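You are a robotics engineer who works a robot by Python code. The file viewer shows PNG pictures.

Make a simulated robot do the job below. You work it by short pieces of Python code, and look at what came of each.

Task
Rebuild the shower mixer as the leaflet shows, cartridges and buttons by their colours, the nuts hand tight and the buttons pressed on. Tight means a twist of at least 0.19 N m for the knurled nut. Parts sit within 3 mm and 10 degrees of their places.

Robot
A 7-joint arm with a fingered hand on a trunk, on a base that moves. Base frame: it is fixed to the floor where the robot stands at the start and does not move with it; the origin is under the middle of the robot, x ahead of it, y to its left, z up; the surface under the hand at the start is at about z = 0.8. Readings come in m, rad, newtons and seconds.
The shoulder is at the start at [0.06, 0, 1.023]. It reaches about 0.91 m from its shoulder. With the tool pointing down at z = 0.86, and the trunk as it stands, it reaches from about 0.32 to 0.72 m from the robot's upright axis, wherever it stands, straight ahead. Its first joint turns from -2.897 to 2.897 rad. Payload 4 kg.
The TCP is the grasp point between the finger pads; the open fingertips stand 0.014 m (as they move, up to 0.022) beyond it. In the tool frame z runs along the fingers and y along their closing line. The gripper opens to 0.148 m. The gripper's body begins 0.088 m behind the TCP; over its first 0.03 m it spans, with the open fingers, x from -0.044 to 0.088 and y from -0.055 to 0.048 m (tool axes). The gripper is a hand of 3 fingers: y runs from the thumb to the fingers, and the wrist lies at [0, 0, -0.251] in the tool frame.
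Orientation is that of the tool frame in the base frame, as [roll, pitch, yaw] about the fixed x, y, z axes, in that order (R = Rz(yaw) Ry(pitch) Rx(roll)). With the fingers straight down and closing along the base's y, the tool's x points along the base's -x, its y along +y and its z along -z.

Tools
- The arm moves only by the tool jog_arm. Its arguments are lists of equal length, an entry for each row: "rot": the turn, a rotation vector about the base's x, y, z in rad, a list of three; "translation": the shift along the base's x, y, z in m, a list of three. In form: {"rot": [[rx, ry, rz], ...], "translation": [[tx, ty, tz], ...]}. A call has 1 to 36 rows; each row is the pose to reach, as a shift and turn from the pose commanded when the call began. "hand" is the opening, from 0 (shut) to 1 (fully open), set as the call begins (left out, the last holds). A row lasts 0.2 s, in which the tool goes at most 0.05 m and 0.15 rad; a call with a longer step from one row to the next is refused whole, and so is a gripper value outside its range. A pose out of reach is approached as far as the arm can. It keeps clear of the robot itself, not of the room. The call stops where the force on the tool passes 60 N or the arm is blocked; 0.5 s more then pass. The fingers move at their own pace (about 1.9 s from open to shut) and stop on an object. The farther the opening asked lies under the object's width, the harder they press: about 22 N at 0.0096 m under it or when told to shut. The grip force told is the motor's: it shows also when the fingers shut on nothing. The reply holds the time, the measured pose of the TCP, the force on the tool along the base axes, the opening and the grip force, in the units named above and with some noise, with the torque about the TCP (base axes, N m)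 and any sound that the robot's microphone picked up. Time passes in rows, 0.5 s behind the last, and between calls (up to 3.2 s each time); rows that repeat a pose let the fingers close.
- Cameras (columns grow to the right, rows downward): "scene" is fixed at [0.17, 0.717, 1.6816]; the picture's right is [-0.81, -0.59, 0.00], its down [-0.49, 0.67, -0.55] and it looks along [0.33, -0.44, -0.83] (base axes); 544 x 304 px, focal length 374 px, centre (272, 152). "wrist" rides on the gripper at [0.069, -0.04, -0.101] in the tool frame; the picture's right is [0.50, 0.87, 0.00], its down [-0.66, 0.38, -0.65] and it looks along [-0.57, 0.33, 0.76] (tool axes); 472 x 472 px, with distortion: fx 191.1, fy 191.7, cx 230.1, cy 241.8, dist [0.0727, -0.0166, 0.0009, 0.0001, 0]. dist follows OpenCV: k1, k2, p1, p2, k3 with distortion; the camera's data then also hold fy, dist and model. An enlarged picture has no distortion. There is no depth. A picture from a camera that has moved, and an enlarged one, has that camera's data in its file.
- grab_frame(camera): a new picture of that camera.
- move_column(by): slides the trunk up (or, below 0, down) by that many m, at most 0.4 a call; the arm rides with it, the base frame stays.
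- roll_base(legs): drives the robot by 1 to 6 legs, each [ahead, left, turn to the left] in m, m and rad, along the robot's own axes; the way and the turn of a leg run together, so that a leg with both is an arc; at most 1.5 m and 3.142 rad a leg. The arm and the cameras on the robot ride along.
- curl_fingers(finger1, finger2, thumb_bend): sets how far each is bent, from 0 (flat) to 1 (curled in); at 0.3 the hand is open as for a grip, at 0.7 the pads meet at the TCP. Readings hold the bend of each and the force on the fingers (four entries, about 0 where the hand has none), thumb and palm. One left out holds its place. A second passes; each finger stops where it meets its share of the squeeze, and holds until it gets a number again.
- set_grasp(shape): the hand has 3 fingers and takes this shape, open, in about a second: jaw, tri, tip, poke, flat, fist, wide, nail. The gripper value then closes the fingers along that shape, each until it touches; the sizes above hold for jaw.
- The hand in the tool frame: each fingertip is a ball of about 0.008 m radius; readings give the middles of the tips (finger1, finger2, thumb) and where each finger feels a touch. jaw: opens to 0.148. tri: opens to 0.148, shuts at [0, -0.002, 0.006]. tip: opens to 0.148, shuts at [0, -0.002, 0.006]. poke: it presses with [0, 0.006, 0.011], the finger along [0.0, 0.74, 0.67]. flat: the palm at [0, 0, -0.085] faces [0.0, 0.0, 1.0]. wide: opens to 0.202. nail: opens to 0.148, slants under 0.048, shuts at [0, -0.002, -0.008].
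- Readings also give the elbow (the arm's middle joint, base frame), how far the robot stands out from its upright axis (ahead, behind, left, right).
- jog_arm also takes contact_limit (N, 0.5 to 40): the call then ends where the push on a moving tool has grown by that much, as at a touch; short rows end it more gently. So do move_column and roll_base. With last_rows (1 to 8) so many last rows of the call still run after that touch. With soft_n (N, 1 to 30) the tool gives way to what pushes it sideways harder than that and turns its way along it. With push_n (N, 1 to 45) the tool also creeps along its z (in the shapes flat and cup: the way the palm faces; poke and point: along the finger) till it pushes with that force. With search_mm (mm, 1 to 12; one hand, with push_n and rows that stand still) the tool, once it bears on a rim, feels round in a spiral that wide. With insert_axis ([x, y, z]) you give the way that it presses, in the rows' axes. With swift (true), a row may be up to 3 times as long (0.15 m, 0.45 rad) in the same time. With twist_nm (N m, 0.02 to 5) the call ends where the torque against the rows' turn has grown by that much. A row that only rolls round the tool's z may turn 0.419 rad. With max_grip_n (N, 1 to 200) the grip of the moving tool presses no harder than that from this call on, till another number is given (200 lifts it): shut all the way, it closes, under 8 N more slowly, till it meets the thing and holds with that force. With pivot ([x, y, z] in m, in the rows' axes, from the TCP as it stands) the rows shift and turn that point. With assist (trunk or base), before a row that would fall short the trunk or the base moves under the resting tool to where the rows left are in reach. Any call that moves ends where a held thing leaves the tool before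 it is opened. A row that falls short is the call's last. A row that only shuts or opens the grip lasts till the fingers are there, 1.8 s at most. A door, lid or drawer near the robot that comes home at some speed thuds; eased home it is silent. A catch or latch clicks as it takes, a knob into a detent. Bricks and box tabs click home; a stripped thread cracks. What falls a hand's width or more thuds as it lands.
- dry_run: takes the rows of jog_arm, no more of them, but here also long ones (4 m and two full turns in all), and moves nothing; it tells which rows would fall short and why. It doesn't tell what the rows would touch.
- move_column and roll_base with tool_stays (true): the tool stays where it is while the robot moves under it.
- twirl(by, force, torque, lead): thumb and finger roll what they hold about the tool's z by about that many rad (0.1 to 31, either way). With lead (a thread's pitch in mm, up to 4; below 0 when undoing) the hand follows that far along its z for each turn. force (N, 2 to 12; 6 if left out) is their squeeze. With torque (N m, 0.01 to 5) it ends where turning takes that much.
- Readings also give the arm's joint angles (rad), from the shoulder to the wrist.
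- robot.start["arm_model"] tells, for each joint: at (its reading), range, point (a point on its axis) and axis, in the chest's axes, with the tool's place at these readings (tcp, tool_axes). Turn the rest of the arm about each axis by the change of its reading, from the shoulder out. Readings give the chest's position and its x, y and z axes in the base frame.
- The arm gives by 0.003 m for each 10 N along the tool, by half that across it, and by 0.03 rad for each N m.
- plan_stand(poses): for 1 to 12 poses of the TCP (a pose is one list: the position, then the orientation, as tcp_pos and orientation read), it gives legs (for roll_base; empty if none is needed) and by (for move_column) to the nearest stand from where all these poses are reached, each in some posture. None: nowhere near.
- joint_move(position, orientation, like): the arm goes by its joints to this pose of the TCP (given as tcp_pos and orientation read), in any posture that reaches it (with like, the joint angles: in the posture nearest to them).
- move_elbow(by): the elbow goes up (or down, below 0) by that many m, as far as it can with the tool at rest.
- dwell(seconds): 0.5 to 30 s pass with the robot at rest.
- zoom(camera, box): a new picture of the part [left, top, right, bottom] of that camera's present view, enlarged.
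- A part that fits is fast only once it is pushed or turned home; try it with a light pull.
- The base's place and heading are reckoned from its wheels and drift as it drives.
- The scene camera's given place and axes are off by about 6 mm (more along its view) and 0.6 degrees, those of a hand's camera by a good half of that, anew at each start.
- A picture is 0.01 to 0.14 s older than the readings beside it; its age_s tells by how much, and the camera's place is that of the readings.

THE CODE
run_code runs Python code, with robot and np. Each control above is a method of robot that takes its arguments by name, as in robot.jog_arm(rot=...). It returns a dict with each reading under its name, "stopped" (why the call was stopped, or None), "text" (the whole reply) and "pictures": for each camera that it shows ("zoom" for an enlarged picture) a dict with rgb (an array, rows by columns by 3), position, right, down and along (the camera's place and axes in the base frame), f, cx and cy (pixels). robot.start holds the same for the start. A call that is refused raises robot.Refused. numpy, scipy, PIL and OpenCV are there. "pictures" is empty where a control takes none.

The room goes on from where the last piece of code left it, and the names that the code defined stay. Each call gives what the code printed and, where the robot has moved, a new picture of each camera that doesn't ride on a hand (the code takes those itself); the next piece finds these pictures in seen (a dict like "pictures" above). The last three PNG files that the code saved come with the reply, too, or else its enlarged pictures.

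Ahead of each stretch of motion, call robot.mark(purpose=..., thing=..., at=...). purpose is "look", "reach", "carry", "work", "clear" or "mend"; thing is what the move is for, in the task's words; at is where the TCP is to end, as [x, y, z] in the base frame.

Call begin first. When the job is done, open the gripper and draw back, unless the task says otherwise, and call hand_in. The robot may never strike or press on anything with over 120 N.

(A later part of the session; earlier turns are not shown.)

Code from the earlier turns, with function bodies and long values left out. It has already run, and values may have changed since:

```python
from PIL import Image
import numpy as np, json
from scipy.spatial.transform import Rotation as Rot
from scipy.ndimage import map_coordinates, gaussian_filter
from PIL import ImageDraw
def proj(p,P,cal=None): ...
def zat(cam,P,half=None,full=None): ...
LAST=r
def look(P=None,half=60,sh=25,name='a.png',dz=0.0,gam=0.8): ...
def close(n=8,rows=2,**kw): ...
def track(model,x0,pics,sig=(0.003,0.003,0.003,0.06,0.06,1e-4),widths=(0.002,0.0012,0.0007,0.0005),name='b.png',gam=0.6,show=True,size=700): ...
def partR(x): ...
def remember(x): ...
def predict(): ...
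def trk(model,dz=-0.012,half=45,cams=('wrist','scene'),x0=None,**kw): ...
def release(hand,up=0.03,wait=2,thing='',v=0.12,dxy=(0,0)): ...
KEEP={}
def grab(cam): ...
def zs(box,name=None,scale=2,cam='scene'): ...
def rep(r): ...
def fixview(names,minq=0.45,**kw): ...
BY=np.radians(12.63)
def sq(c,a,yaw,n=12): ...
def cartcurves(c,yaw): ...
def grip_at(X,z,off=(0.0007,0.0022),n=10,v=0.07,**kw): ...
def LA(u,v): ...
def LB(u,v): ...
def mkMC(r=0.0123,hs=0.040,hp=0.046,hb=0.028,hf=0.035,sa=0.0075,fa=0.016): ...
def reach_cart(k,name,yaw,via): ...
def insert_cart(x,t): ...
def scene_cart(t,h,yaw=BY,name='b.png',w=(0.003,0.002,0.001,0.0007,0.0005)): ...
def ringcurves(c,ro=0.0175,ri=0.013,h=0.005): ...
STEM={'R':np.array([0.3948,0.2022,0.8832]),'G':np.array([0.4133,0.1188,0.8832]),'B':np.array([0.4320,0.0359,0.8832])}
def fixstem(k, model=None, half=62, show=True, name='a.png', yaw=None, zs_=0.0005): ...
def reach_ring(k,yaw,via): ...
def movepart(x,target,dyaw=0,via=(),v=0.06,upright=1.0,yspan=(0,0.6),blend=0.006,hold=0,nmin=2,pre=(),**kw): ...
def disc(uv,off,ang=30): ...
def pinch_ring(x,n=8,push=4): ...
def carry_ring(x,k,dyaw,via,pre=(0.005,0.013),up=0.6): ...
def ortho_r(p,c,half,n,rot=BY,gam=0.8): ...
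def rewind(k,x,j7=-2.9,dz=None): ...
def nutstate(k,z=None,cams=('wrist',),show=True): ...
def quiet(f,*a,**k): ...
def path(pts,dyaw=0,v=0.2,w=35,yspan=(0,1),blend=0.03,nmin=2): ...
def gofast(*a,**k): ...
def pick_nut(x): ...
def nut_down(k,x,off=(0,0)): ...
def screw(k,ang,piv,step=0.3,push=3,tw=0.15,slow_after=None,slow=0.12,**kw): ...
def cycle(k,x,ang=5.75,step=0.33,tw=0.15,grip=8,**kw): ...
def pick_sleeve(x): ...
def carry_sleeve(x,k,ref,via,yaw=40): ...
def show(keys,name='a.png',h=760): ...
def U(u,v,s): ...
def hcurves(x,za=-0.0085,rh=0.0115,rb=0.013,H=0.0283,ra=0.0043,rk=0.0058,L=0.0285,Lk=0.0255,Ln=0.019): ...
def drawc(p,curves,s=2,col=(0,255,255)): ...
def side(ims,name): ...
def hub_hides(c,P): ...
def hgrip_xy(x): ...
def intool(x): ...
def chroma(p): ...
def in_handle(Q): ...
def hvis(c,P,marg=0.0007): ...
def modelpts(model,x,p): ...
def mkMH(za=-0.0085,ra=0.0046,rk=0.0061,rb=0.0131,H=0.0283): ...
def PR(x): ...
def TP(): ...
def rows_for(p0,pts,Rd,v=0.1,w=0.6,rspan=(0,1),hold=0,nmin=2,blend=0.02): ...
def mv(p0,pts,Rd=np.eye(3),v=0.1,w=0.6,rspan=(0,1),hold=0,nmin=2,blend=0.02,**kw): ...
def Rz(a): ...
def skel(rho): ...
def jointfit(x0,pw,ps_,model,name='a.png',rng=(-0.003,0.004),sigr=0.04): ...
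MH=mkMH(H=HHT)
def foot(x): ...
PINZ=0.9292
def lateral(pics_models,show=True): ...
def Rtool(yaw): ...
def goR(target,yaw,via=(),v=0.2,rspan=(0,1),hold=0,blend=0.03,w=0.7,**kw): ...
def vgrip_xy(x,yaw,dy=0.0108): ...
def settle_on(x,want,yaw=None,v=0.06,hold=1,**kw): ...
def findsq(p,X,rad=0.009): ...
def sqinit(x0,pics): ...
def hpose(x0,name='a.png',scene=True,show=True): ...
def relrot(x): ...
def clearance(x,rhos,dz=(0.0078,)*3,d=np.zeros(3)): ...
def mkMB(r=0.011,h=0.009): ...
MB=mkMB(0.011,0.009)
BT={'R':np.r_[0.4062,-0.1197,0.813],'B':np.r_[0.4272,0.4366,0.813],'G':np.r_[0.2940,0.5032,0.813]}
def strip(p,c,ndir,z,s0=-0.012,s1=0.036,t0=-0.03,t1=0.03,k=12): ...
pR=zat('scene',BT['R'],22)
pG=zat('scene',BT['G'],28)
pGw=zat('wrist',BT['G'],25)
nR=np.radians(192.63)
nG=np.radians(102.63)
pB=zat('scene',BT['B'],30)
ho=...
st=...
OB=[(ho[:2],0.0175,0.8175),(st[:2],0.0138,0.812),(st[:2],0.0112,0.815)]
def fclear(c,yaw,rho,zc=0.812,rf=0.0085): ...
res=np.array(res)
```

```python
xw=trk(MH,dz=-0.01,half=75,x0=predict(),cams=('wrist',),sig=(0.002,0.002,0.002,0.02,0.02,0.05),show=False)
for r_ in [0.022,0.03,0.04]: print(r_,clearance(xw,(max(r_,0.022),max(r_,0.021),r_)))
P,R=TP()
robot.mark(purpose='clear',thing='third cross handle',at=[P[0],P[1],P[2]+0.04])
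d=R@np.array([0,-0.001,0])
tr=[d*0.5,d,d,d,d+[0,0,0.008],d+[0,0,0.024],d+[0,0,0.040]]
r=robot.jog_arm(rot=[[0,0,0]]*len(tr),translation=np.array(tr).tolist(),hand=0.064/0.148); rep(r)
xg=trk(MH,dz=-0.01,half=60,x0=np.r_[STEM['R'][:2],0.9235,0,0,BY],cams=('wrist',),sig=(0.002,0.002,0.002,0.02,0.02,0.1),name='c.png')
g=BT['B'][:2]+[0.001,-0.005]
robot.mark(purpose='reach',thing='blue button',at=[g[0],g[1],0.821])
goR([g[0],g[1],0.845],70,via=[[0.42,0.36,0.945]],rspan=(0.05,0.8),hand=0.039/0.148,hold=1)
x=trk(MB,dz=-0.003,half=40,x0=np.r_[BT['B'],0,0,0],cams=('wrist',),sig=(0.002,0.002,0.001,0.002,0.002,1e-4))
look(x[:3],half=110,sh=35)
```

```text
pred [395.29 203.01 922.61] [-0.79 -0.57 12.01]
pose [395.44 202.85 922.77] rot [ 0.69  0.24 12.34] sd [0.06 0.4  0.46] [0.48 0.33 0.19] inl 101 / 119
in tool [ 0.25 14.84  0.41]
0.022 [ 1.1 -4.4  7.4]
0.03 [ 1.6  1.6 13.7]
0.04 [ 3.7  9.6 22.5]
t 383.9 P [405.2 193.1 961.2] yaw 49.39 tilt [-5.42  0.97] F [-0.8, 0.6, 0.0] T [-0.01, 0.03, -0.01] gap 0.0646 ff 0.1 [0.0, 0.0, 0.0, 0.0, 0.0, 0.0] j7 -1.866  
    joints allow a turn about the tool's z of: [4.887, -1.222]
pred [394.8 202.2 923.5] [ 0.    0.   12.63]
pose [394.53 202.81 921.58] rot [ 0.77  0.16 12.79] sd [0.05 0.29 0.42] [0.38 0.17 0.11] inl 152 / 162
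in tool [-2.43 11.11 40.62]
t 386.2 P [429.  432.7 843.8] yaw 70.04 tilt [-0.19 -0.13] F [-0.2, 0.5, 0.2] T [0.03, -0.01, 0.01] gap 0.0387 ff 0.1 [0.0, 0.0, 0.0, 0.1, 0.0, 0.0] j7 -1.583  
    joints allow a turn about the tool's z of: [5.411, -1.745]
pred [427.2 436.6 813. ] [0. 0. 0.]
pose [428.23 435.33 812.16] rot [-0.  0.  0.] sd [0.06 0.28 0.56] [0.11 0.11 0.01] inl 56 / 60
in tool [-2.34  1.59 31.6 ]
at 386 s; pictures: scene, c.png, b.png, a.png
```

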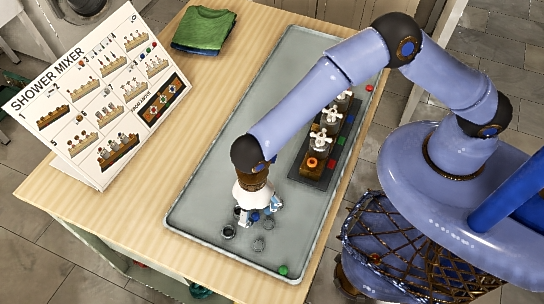

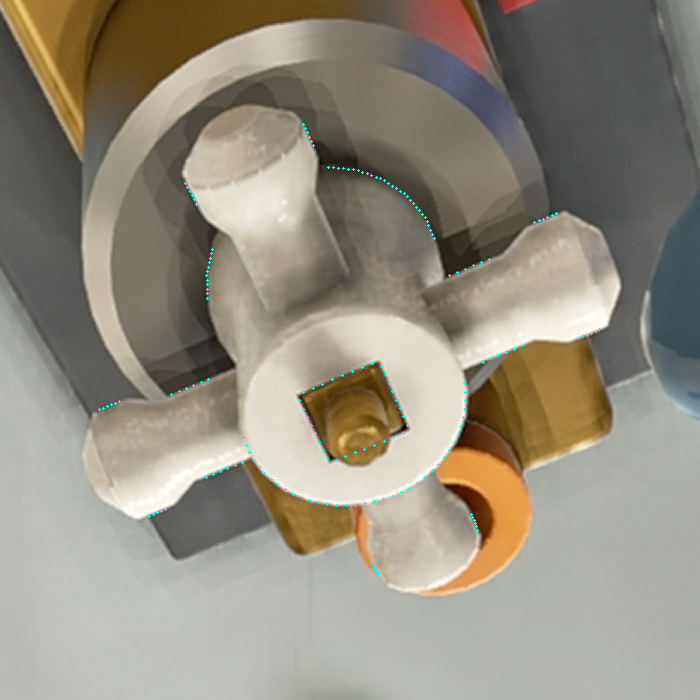

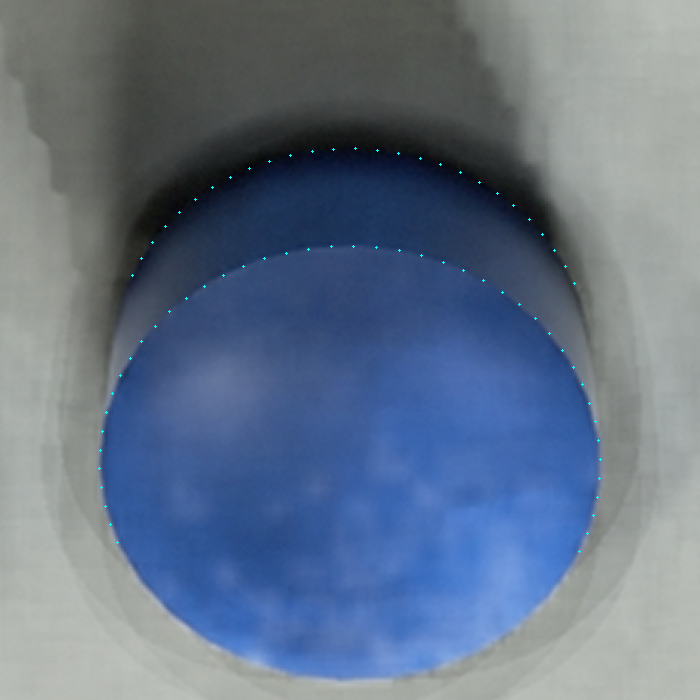

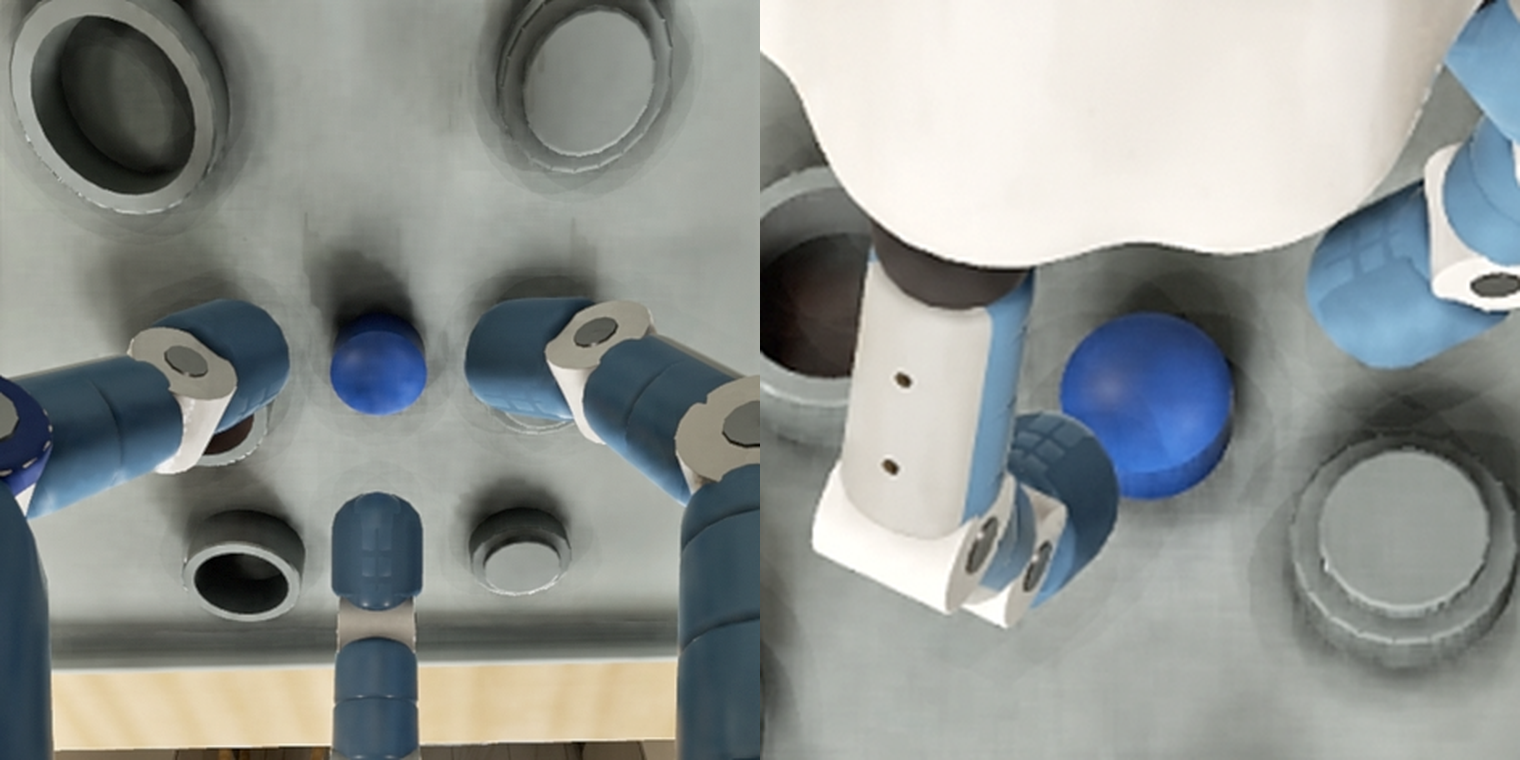

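```python
def down_on(x,wantxy,frac=0.6,over=0.0012):
    q,R_=intool(x); P,_=TP()
    d=R_@np.r_[(q[:2]-np.array(wantxy))*frac,0]; dz=q[2]-0.0078+over
    return mv(P,[P+d+[0,0,-dz*0.35],P+d+[0,0,-dz]],v=0.025,blend=0.002,contact_limit=2.5)
r=down_on(x,(-0.0037,0.0023))
x=trk(MB,dz=-0.003,half=45,x0=x,cams=('wrist',),sig=(0.002,0.002,0.002,0.002,0.002,1e-4))
look(x[:3],half=90,sh=26)
```

```text
t 387.7 P [430.5 429.6 819.6] yaw 69.94 tilt [-0.17 -0.1 ] F [0.0, -0.2, 0.8] T [0.0, 0.01, 0.01] gap 0.0387 ff 0.0 [0.8, 0.1, 0.0, 0.0, 0.0, 0.1] j7 -1.574  
    touch: [[0.0231, 0.0133, 0.015], -, -]
    joints allow a turn about the tool's z of: [5.411, -1.745]
pred [428.23 435.33 812.16] [-0.  0.  0.]
pose [428.59 434.5  811.36] rot [-0.01  0.01  0.  ] sd [0.07 0.31 0.51] [0.11 0.11 0.01] inl 68 / 70
in tool [-3.93  3.44  8.24]
at 388 s; pictures: scene, b.png, a.png
```

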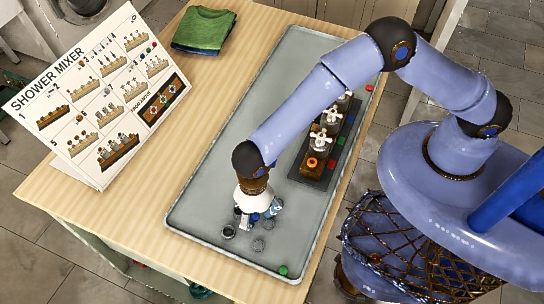

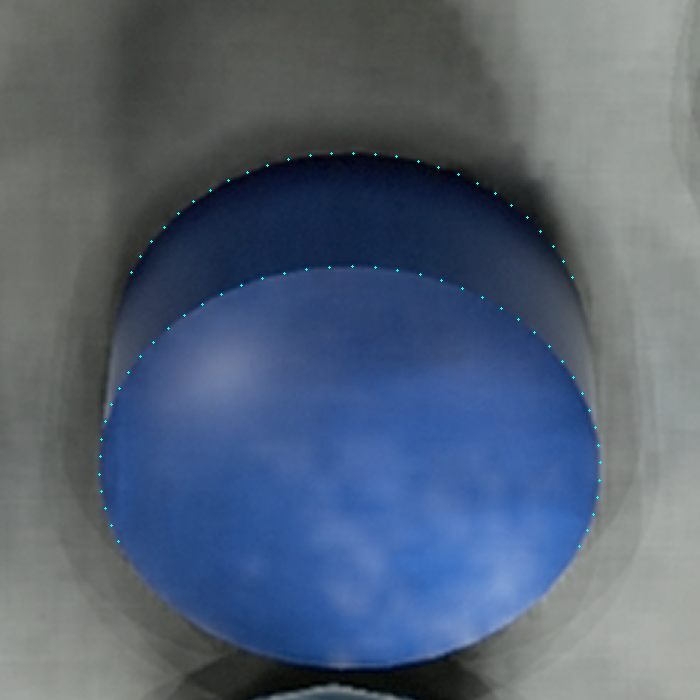

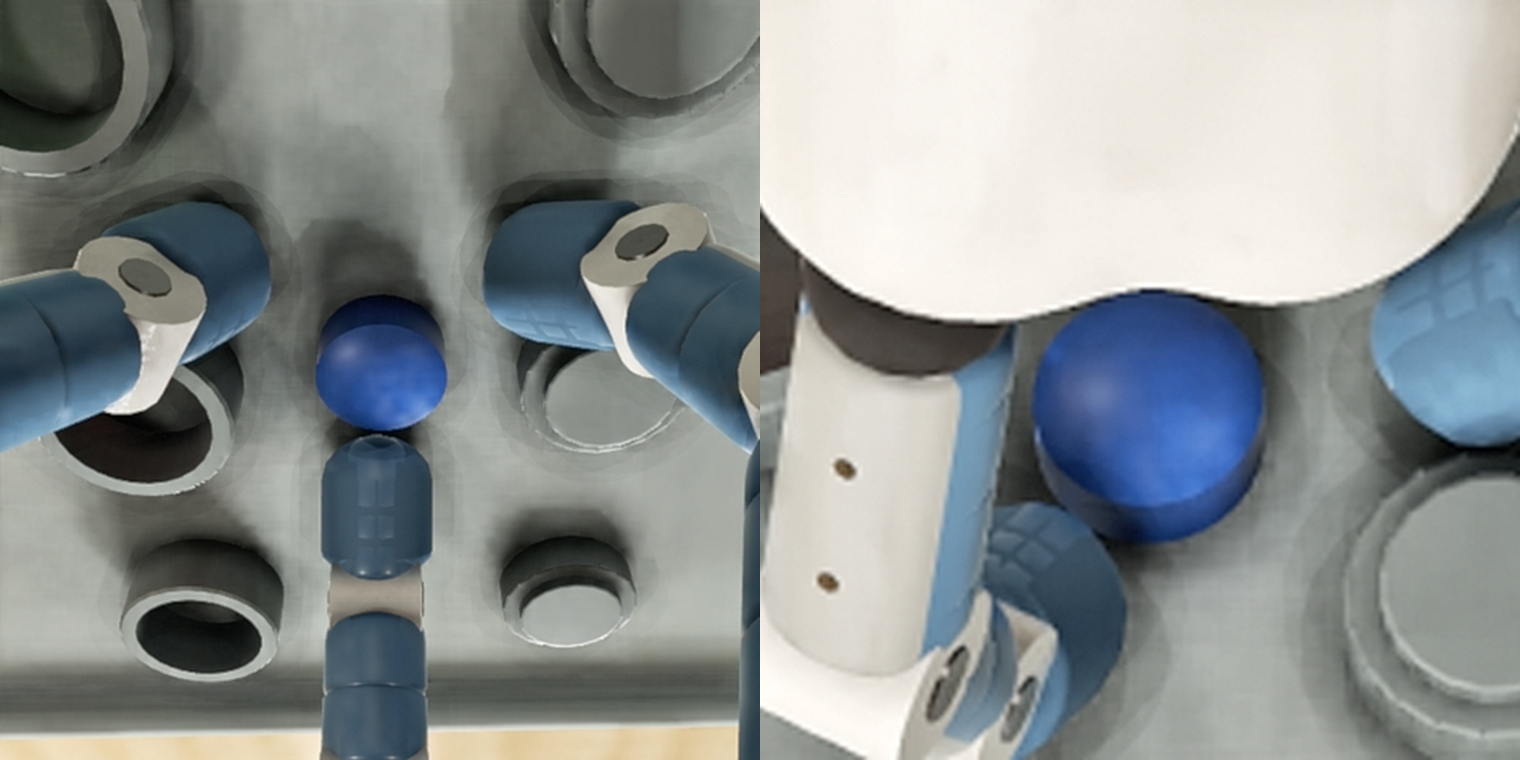

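```python
close(6,2); print(LAST['fingertips'])
x=trk(MB,dz=-0.003,half=45,x0=np.r_[TP()[0]+TP()[1]@[0.0002,0.0002,0.008],0,0,0],cams=('wrist',),sig=(0.003,0.003,0.001,0.03,0.03,1e-4),widths=(0.003,0.002,0.0012,0.0007,0.0005))
look(x[:3],half=70,sh=22)
```

```text
t 389.4 P [430.5 429.8 819.1] yaw 69.94 tilt [-0.17 -0.1 ] F [-0.6, 1.4, 0.7] T [0.01, 0.01, 0.0] gap 0.0192 ff 6.4 [5.4, 5.9, 0.0, 0.0, 4.7, 0.0] j7 -1.574  
    mean force: [-0.06, -0.32, 0.77]
    touch: [[0.0081, 0.0062, 0.0063], [-0.0107, 0.0068, 0.0061], [-0.0008, -0.0094, 0.0055]]
    joints allow a turn about the tool's z of: [5.411, -1.745]
[[0.0121, 0.0068, 0.0052], [-0.0152, 0.0091, 0.0046], [0.0, -0.0165, 0.0047]]
pred [430.22 429.71 811.11] [0. 0. 0.]
pose [429.93 432.33 811.04] rot [-0.14  0.32  0.  ] sd [0.08 0.32 0.52] [0.71 1.04 0.01] inl 47 / 52
in tool [-2.16  1.37  8.06]
at 389 s; pictures: scene, b.png, a.png
```

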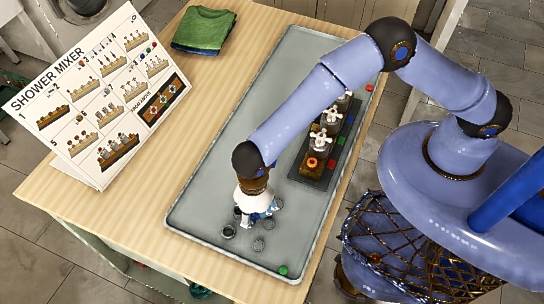

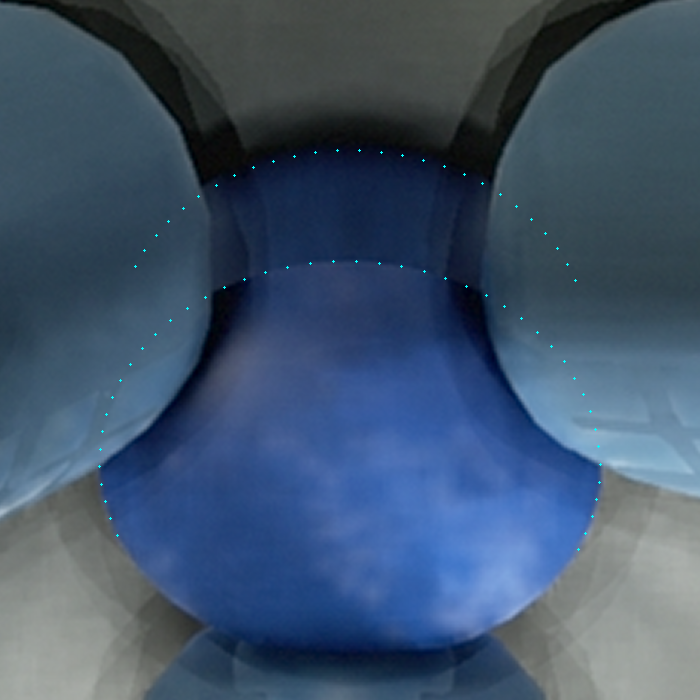

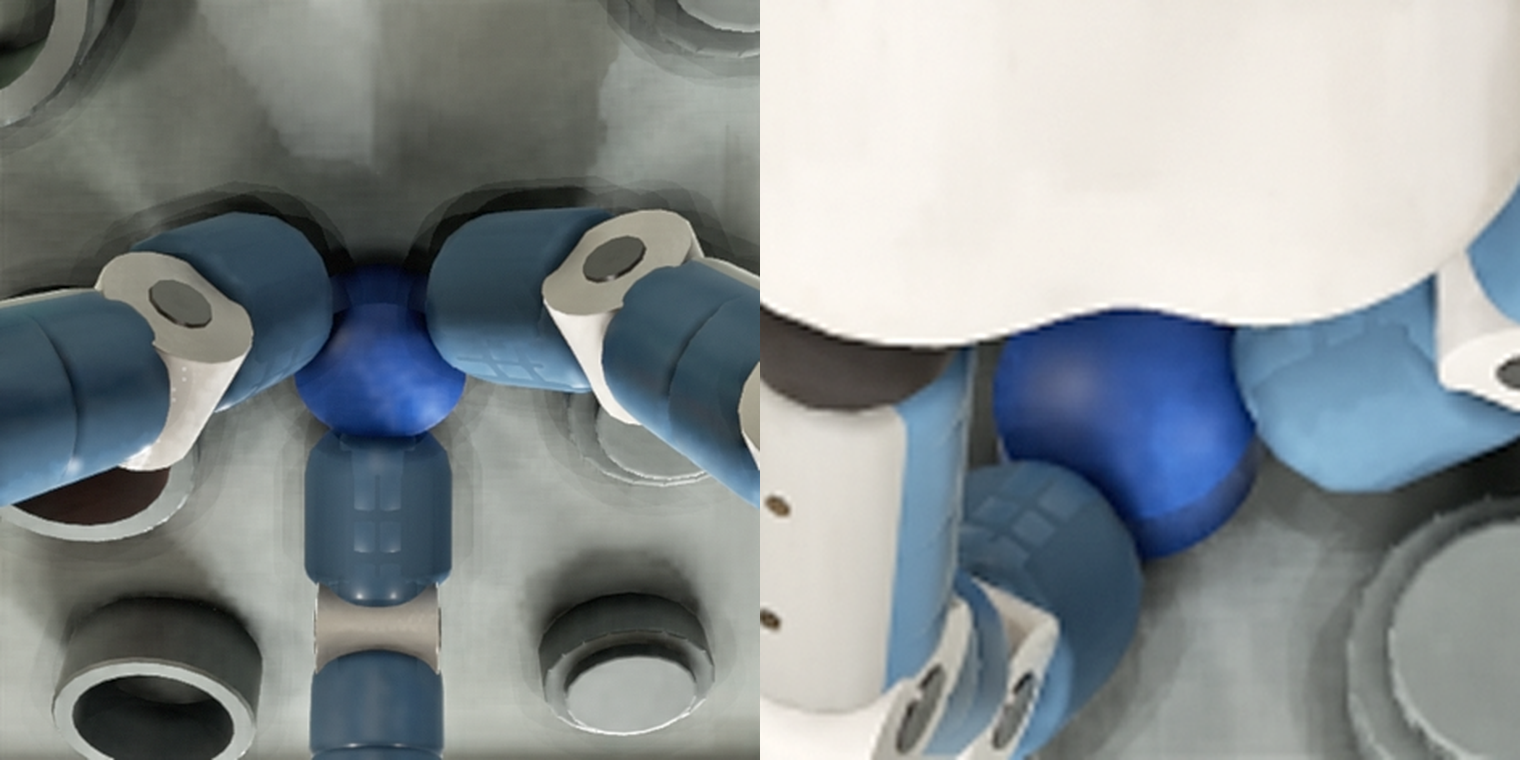

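```python
remember(x); q0=intool(x)[0]
robot.mark(purpose='carry',thing='blue button to the blue handle',at=[STEM['B'][0],STEM['B'][1],0.941])
P,_=TP()
r=mv(P,[P+[0,0,0.006]],v=0.01,hold=1); print(r['fingertips'])
x=trk(MB,dz=-0.003,half=45,cams=('wrist',),sig=(0.002,0.002,0.002,0.05,0.05,1e-4),widths=(0.002,0.0012,0.0007,0.0005))
print((intool(x)[0]-q0)*1000)
look(x[:3],half=70,sh=22)
```

```text
t 390.5 P [428.8 430.4 825.3] yaw 69.89 tilt [-0.14 -0.14] F [-0.8, -0.2, -0.6] T [0.01, 0.0, 0.01] gap 0.0182 ff 6.1 [5.6, 5.7, 0.0, 0.1, 4.3, 0.0] j7 -1.576  
    touch: [[0.0089, 0.0062, 0.0065], [-0.0111, 0.0072, 0.0066], [0.0008, -0.0097, 0.0064]]
    joints allow a turn about the tool's z of: [5.411, -1.745]
[[0.0138, 0.008, 0.0049], [-0.0158, 0.0086, 0.0061], [0.0004, -0.0164, 0.006]]
pred [428.26 432.86 817.27] [-0.18  0.29 -0.05]
pose [427.76 432.56 817.33] rot [-2.24  0.24 -0.05] sd [0.09 0.37 0.62] [0.76 1.2  0.01] inl 42 / 47
in tool [-1.71  1.73  8.01]
[ 0.45570361  0.36436362 -0.05028987]
at 391 s; pictures: scene, b.png, a.png
```

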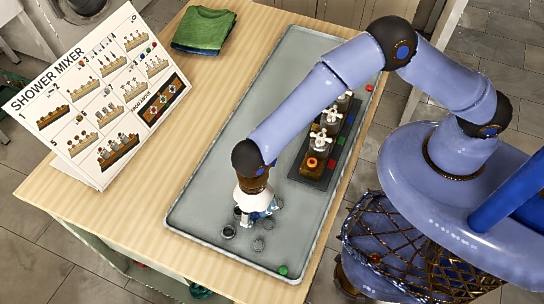

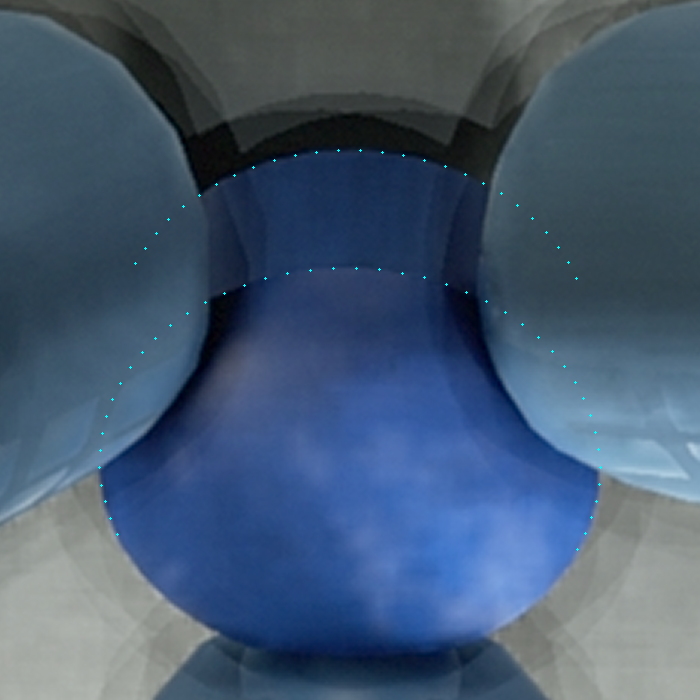

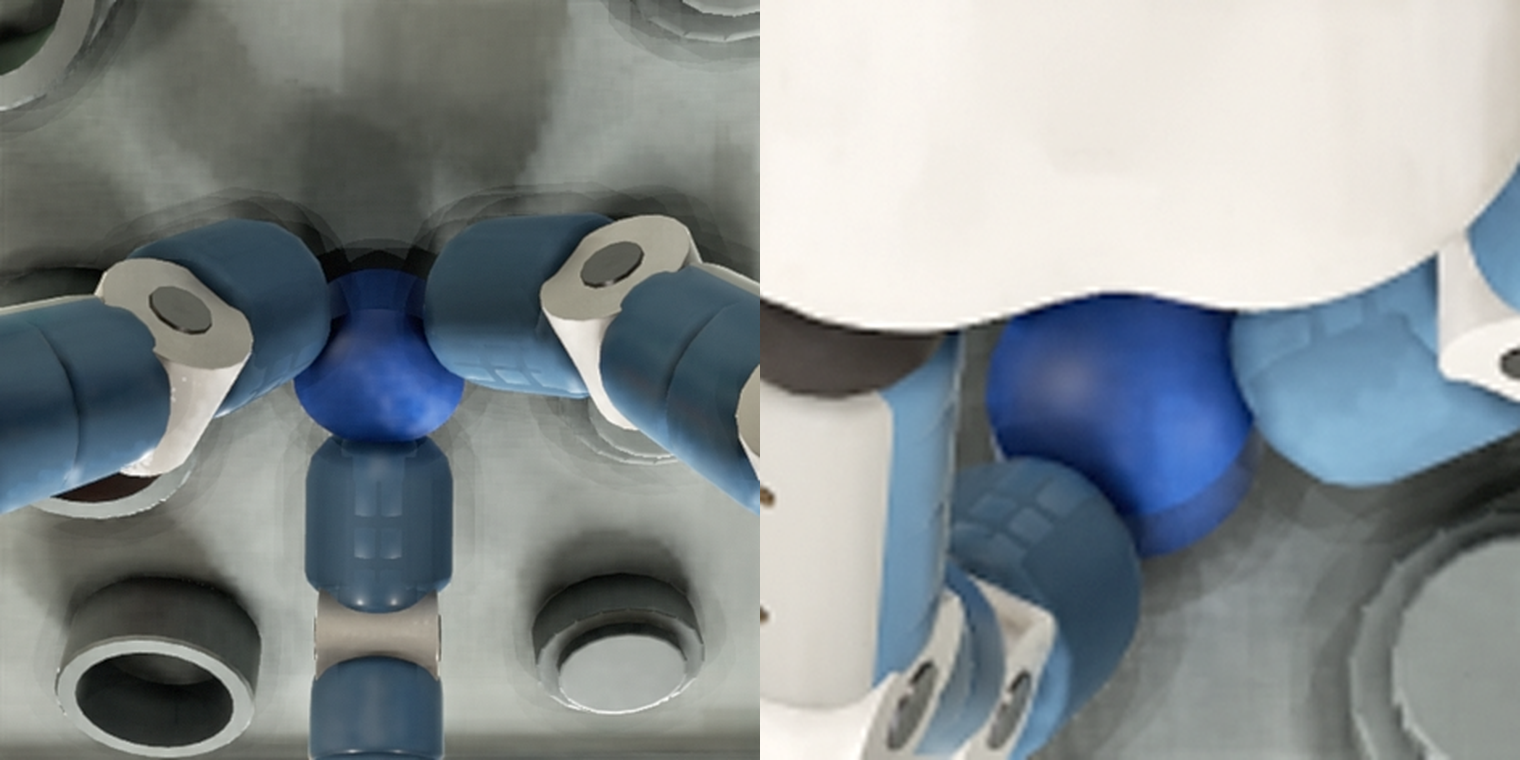

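```python
BH=0.009
def bfoot(x): return x[:3]+PR(x)@[0,0,-BH]
x[3]*=0.7; remember(x); f0=bfoot(x)
Rd=Rz(np.radians(30-70))@Rot.from_rotvec([-x[3],-x[4],0]).as_matrix()
r=mv(f0,[f0+[0,-0.005,0.04],np.array([0.44,0.31,0.952]),np.r_[STEM['B'][:2],0.951]],Rd,v=0.18,rspan=(0.15,0.85),blend=0.04,hold=1); print(r['fingertips'])
xp=predict(); print((bfoot(xp)-np.r_[STEM['B'][:2],PINZ])*1000)
x=trk(MB,dz=-0.003,half=45,cams=('wrist',),sig=(0.002,0.002,0.002,0.05,0.05,1e-4),widths=(0.002,0.0012,0.0007,0.0005))
pw=zat('wrist',np.r_[STEM['B'][:2],0.935],55); ps_=zat('scene',np.r_[STEM['B'][:2],0.94],18)
side([drawc(pw,[],2),drawc(ps_,[],3).crop((350,0,1300,912))],'a.png')
```

```text
t 393.8 P [434.1  33.5 969.1] yaw 29.88 tilt [1.07 1.19] F [-0.3, 0.3, 0.3] T [0.01, 0.02, -0.02] gap 0.0178 ff 5.8 [4.8, 5.4, 0.0, 0.0, 4.3, 0.0] j7 -2.025  
    touch: [[0.0088, 0.0056, 0.0063], [-0.0109, 0.0072, 0.0069], [0.0004, -0.0103, 0.0056]]
    joints allow a turn about the tool's z of: [4.887, -0.873]
[[0.0139, 0.008, 0.0056], [-0.0168, 0.0101, 0.0064], [0.0003, -0.0152, 0.0051]]
[ 2.90800108  0.13008318 22.9812531 ]
pred [434.9   36.   961.18] [  0.16  -0.08 -40.05]
pose [434.98  36.28 960.58] rot [ -1.99  -0.28 -40.05] sd [0.21 0.34 0.6 ] [0.89 1.14 0.01] inl 41 / 49
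in tool [-1.9   1.92  8.62]
at 394 s; pictures: scene, b.png, a.png
```

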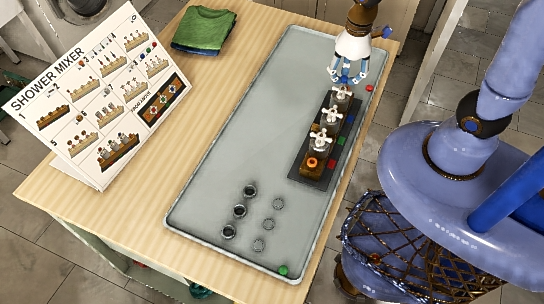

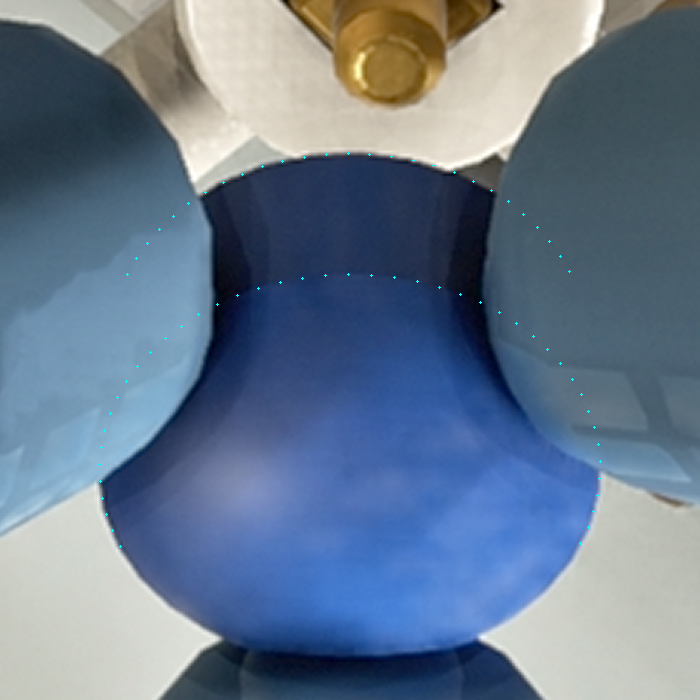

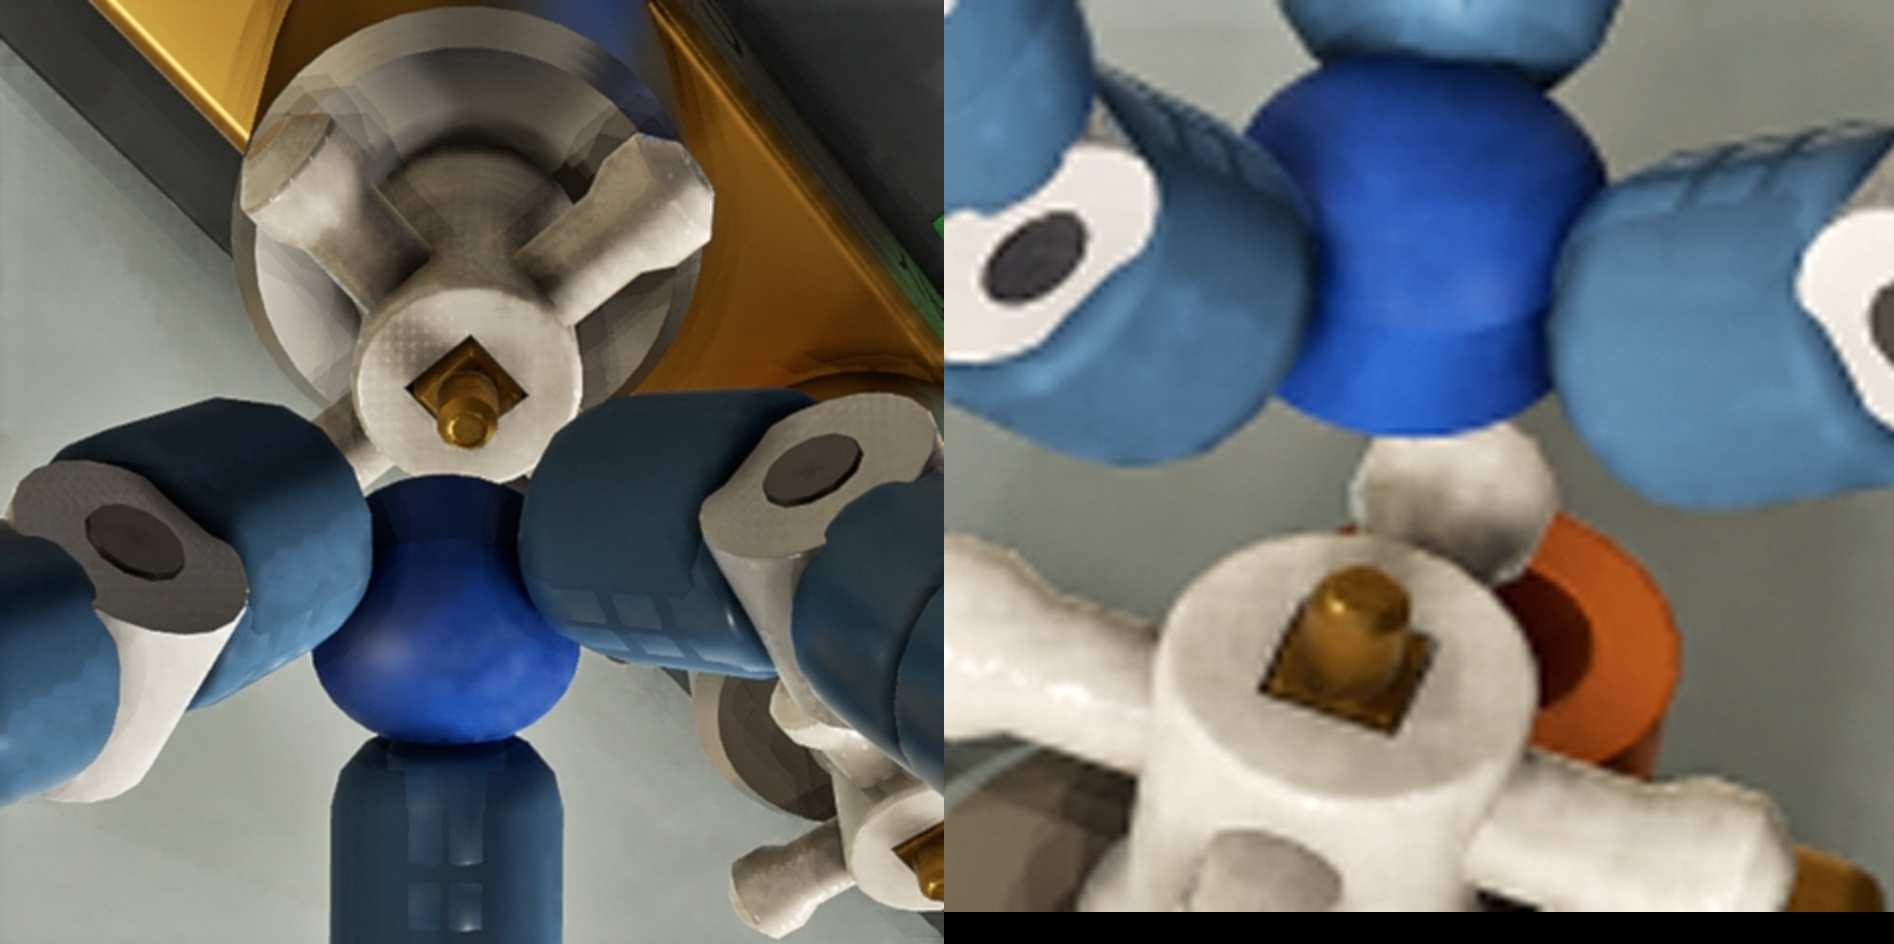

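```python
MBh=[('c',0.011,0,(148,212)),('c',0.011,0,(60,100)),('c',0.011,0,(260,300)),('c',0.011,-BH,(142,218))]
MHt=[m for m in MH if m[0] in ('a','foot')]+[('c',0.0112,-0.0005,(80,110)),('c',0.0112,-0.0005,(250,280))]
HS={}
def tie(k,full=True,show=False):
    X=np.r_[STEM[k][:2],0.9233,0,0,BY]
    if k not in HS:
        HS[k]=track(MH,X,[zat('scene',X[:3]-[0,0,0.012],18)],sig=(0.001,0.001,0.0002,0.01,0.01,0.05),widths=(0.0012,0.0007,0.0005,0.0004),show=show,name='c.png')
    pw=zat('wrist',X[:3]-[0,0,0.008],62)
    h=track(MH if full else MHt,HS[k],[pw],sig=(0.002,0.002,0.001,0.002,0.002,0.01),widths=(0.0025,0.0015,0.001,0.0007,0.0005),show=True,name='b.png')
    off=HS[k][:3]-h[:3]; print('wrist offset',np.round(off*1000,2)); return off
def bpose(x0,off,k):
    pw=zat('wrist',x0[:3]-[0,0,0.003],42); pw['position']=np.array(pw['position'])+off
    ps_=zat('scene',x0[:3]-[0,0,0.003],10)
    y=x0+np.r_[off,0,0,0]
    yw=track(MBh,y,[pw],sig=(0.002,0.002,0.001,0.04,0.04,1e-4),widths=(0.0015,0.001,0.0007,0.0005),show=False)
    ys=track(MBh,yw,[ps_],sig=(0.002,0.002,0.0003,0.04,0.04,1e-4),widths=(0.0015,0.001,0.0007,0.0005),show=False)
    yj=track(MBh,(yw+ys)/2,[pw,ps_],sig=(0.002,0.002,0.002,0.06,0.06,1e-4),widths=(0.001,0.0007,0.0005,0.0004),name='a.png')
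    for n_,y in (('wrist',yw),('scene',ys),('joint',yj)): print(n_,np.round((bfoot(y)-np.r_[STEM[k][:2],PINZ])*1000,2))
    return yj
off=tie('B',show=True); xj=bpose(x,off,'B')
```

```text
pose [432.18  35.53 923.31] rot [-0.06  0.1  11.81] sd [0.09 0.19 0.19] [0.32 0.2  0.21] inl 130 / 142
pose [432.57  34.93 922.67] rot [-0.06  0.1  11.85] sd [0.13 0.22 0.45] [0.11 0.11 0.17] inl 94 / 106
wrist offset [-0.39  0.61  0.64]
pose [434.61  36.82 961.3 ] rot [-1.900e+00  1.000e-02 -4.005e+01] sd [0.17 0.26 0.44] [0.81 1.03 0.01] inl 44 / 44
pose [434.53  35.18 961.32] rot [ -1.54   0.1  -40.05] sd [0.14 0.29 0.3 ] [0.9  1.15 0.01] inl 35 / 36
pose [434.23  36.23 962.36] rot [ -1.54   0.67 -40.05] sd [0.08 0.06 0.09] [0.62 0.84 0.01] inl 69 / 73
wrist [ 2.61  0.63 23.11]
scene [ 2.52 -0.96 23.13]
joint [ 2.13  0.09 24.16]
at 394 s; pictures: c.png, b.png, a.png
```

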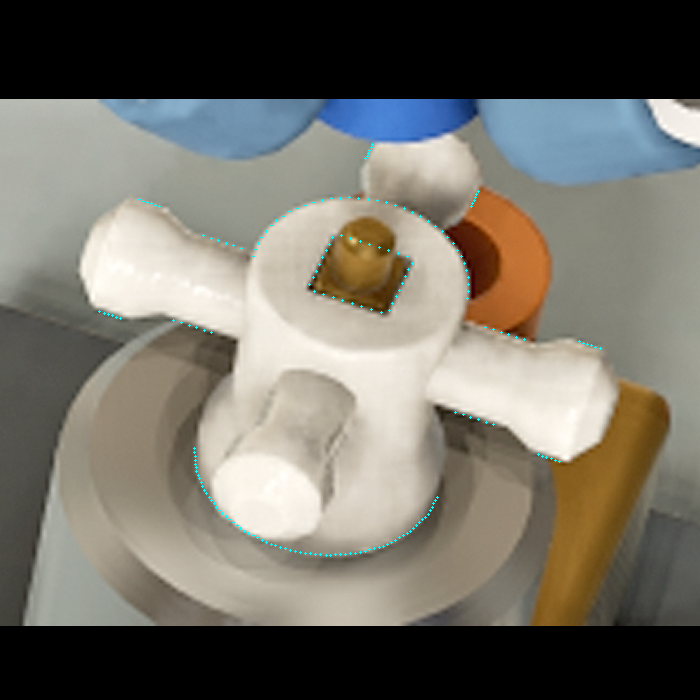

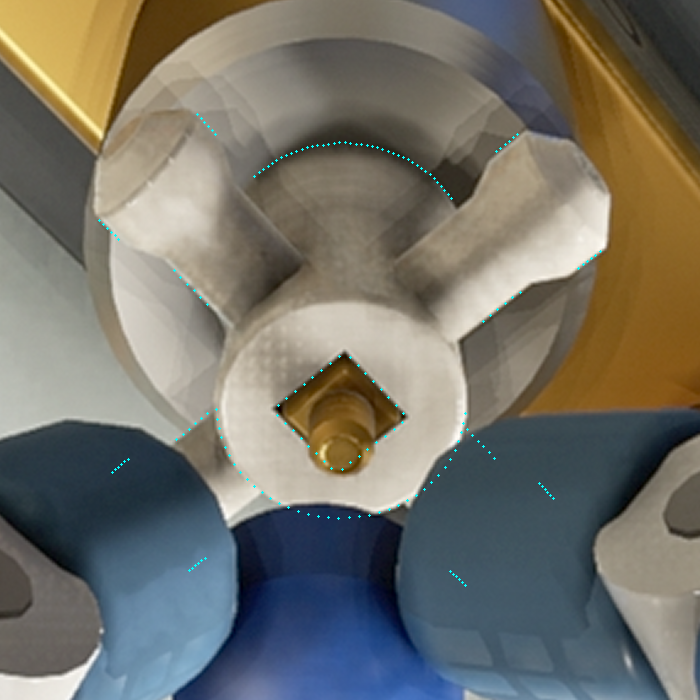

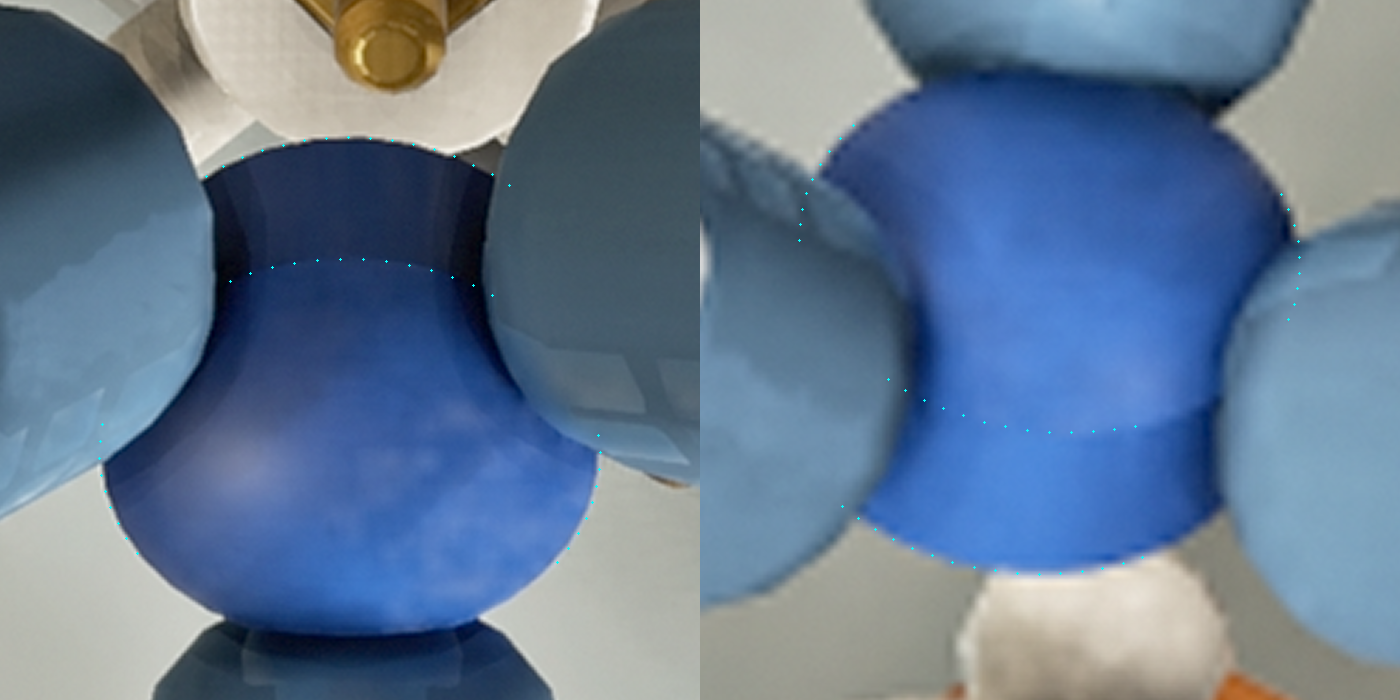

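```python
PIN={'B':np.r_[0.4321,0.0356,PINZ]}
remember(xj-np.r_[off,0,0,0])
Rd=Rot.from_rotvec([-xj[3],-xj[4],0]).as_matrix()
r=mv(bfoot(xj),[PIN['B']+[0,0,0.003]],Rd,v=0.04,hold=1)
xp=predict(); off=tie('B',full=False); xj=bpose(xp,off,'B'); print((bfoot(xj)-PIN['B'])*1000)
```

```text
t 394.9 P [429.8  33.6 948.4] yaw 29.84 tilt [1.66 2.39] F [0.3, 0.1, 0.3] T [-0.03, 0.03, -0.01] gap 0.0178 ff 6.1 [4.8, 5.3, 0.0, 0.0, 4.2, 0.1] j7 -2.053  
    touch: [[0.0081, 0.0065, 0.0063], [-0.0111, 0.007, 0.0068], [0.0002, -0.0099, 0.0063]]
    joints allow a turn about the tool's z of: [5.061, -0.873]
pose [432.43  36.28 922.33] rot [-0.02  0.07 11.25] sd [0.22 0.28 0.54] [0.11 0.11 0.17] inl 44 / 64
wrist offset [-0.25 -0.75  0.99]
pose [430.3   35.5  941.36] rot [-1.090e+00  2.000e-02 -4.009e+01] sd [0.19 0.28 0.47] [0.84 1.11 0.01] inl 41 / 43
pose [430.64  36.62 941.33] rot [ -1.07   0.27 -40.09] sd [0.15 0.29 0.3 ] [1.04 1.26 0.01] inl 29 / 29
pose [430.57  35.87 940.71] rot [-1.030e+00 -3.000e-02 -4.009e+01] sd [0.08 0.06 0.09] [0.6  0.83 0.01] inl 63 / 69
wrist [-1.7  -0.57  3.16]
scene [-1.41  0.55  3.13]
joint [-1.42 -0.19  2.51]
[-1.52477149  0.10963176  2.50670784]
at 395 s; pictures: scene, b.png, a.png
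```

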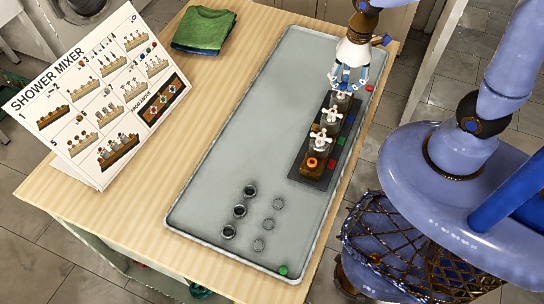

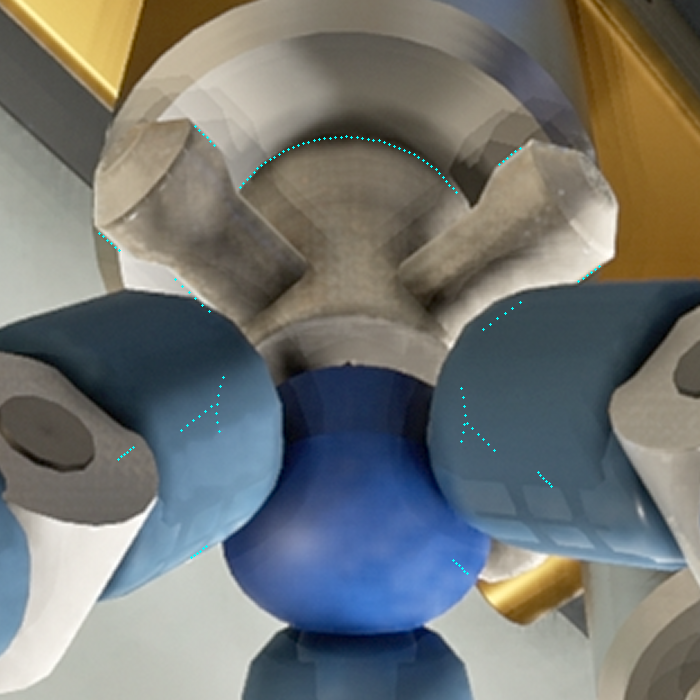

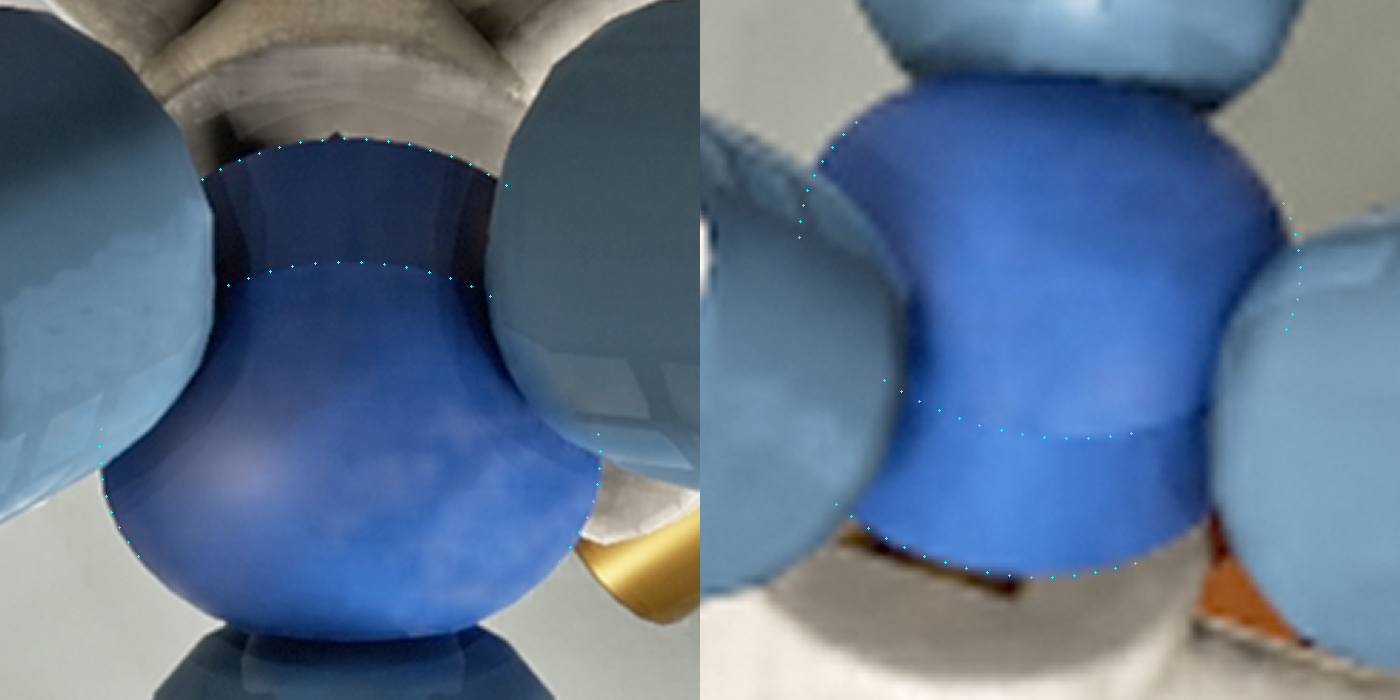

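```python
remember(xj-np.r_[off,0,0,0])
r=mv(bfoot(xj),[PIN['B']+[-0.0002,0,0.0015],PIN['B']+[-0.0002,0,-0.0065]],v=0.008,blend=0.0003,contact_limit=3)
print(r['text'].split('\n')[-3:])
xp=predict(); off=tie('B',full=False); xj=bpose(xp,off,'B'); print((bfoot(xj)-PIN['B'])*1000)
```

```text
t 396.5 P [433.1  32.2 943.4] yaw 29.86 tilt [1.8  2.35] F [0.4, 0.4, 1.2] T [0.0, -0.04, 0.01] gap 0.0171 ff 6.2 [3.8, 4.9, 0.1, 0.1, 3.6, 0.1] j7 -2.051 STOP: stopped in row 6: the force on the tool changed by as much as was asked; the commanded pose now lies on the row's line, as far along as the tool got
    touch: [[0.0056, 0.0043, 0.0062], [-0.0113, 0.0071, 0.0109], [-0.0014, -0.0093, 0.0052]]
    joints allow a turn about the tool's z of: [5.061, -0.873]
    stopped in row 6: the force on the tool changed by as much as was asked; the commanded pose now lies on the row's line, as far along as the tool got
['chest position: [0.0445, 0.0002, 1.0228]', 'chest axes: [[1.0, 0.0005, 0.0], [-0.0005, 1.0, -0.0001], [0.0, 0.0001, 1.0]]', "stopped in row 6: the force on the tool changed by as much as was asked; the commanded pose now lies on the row's line, as far along as the tool got"]
pose [433.66  34.19 922.91] rot [-0.09  0.1  12.01] sd [0.16 0.24 0.45] [0.11 0.11 0.14] inl 58 / 71
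wrist offset [-1.48  1.34  0.4 ]
pose [433.87  36.71 935.17] rot [ -2.32  -0.93 -40.08] sd [0.26 0.39 0.66] [1.39 1.69 0.01] inl 21 / 26
pose [433.27  37.54 935.15] rot [ -3.52  -1.04 -40.08] sd [0.16 0.28 0.3 ] [1.09 1.54 0.01] inl 24 / 29
pose [434.03  37.18 934.46] rot [ -2.78  -1.74 -40.08] sd [0.15 0.07 0.12] [1.14 2.1  0.01] inl 32 / 41
wrist [ 2.02  0.44 -3.02]
scene [ 1.43  1.08 -3.03]
joint [ 2.3   0.84 -3.72]
[ 2.20184132  1.1409845  -3.72074789]
at 397 s; pictures: scene, b.png, a.png
```

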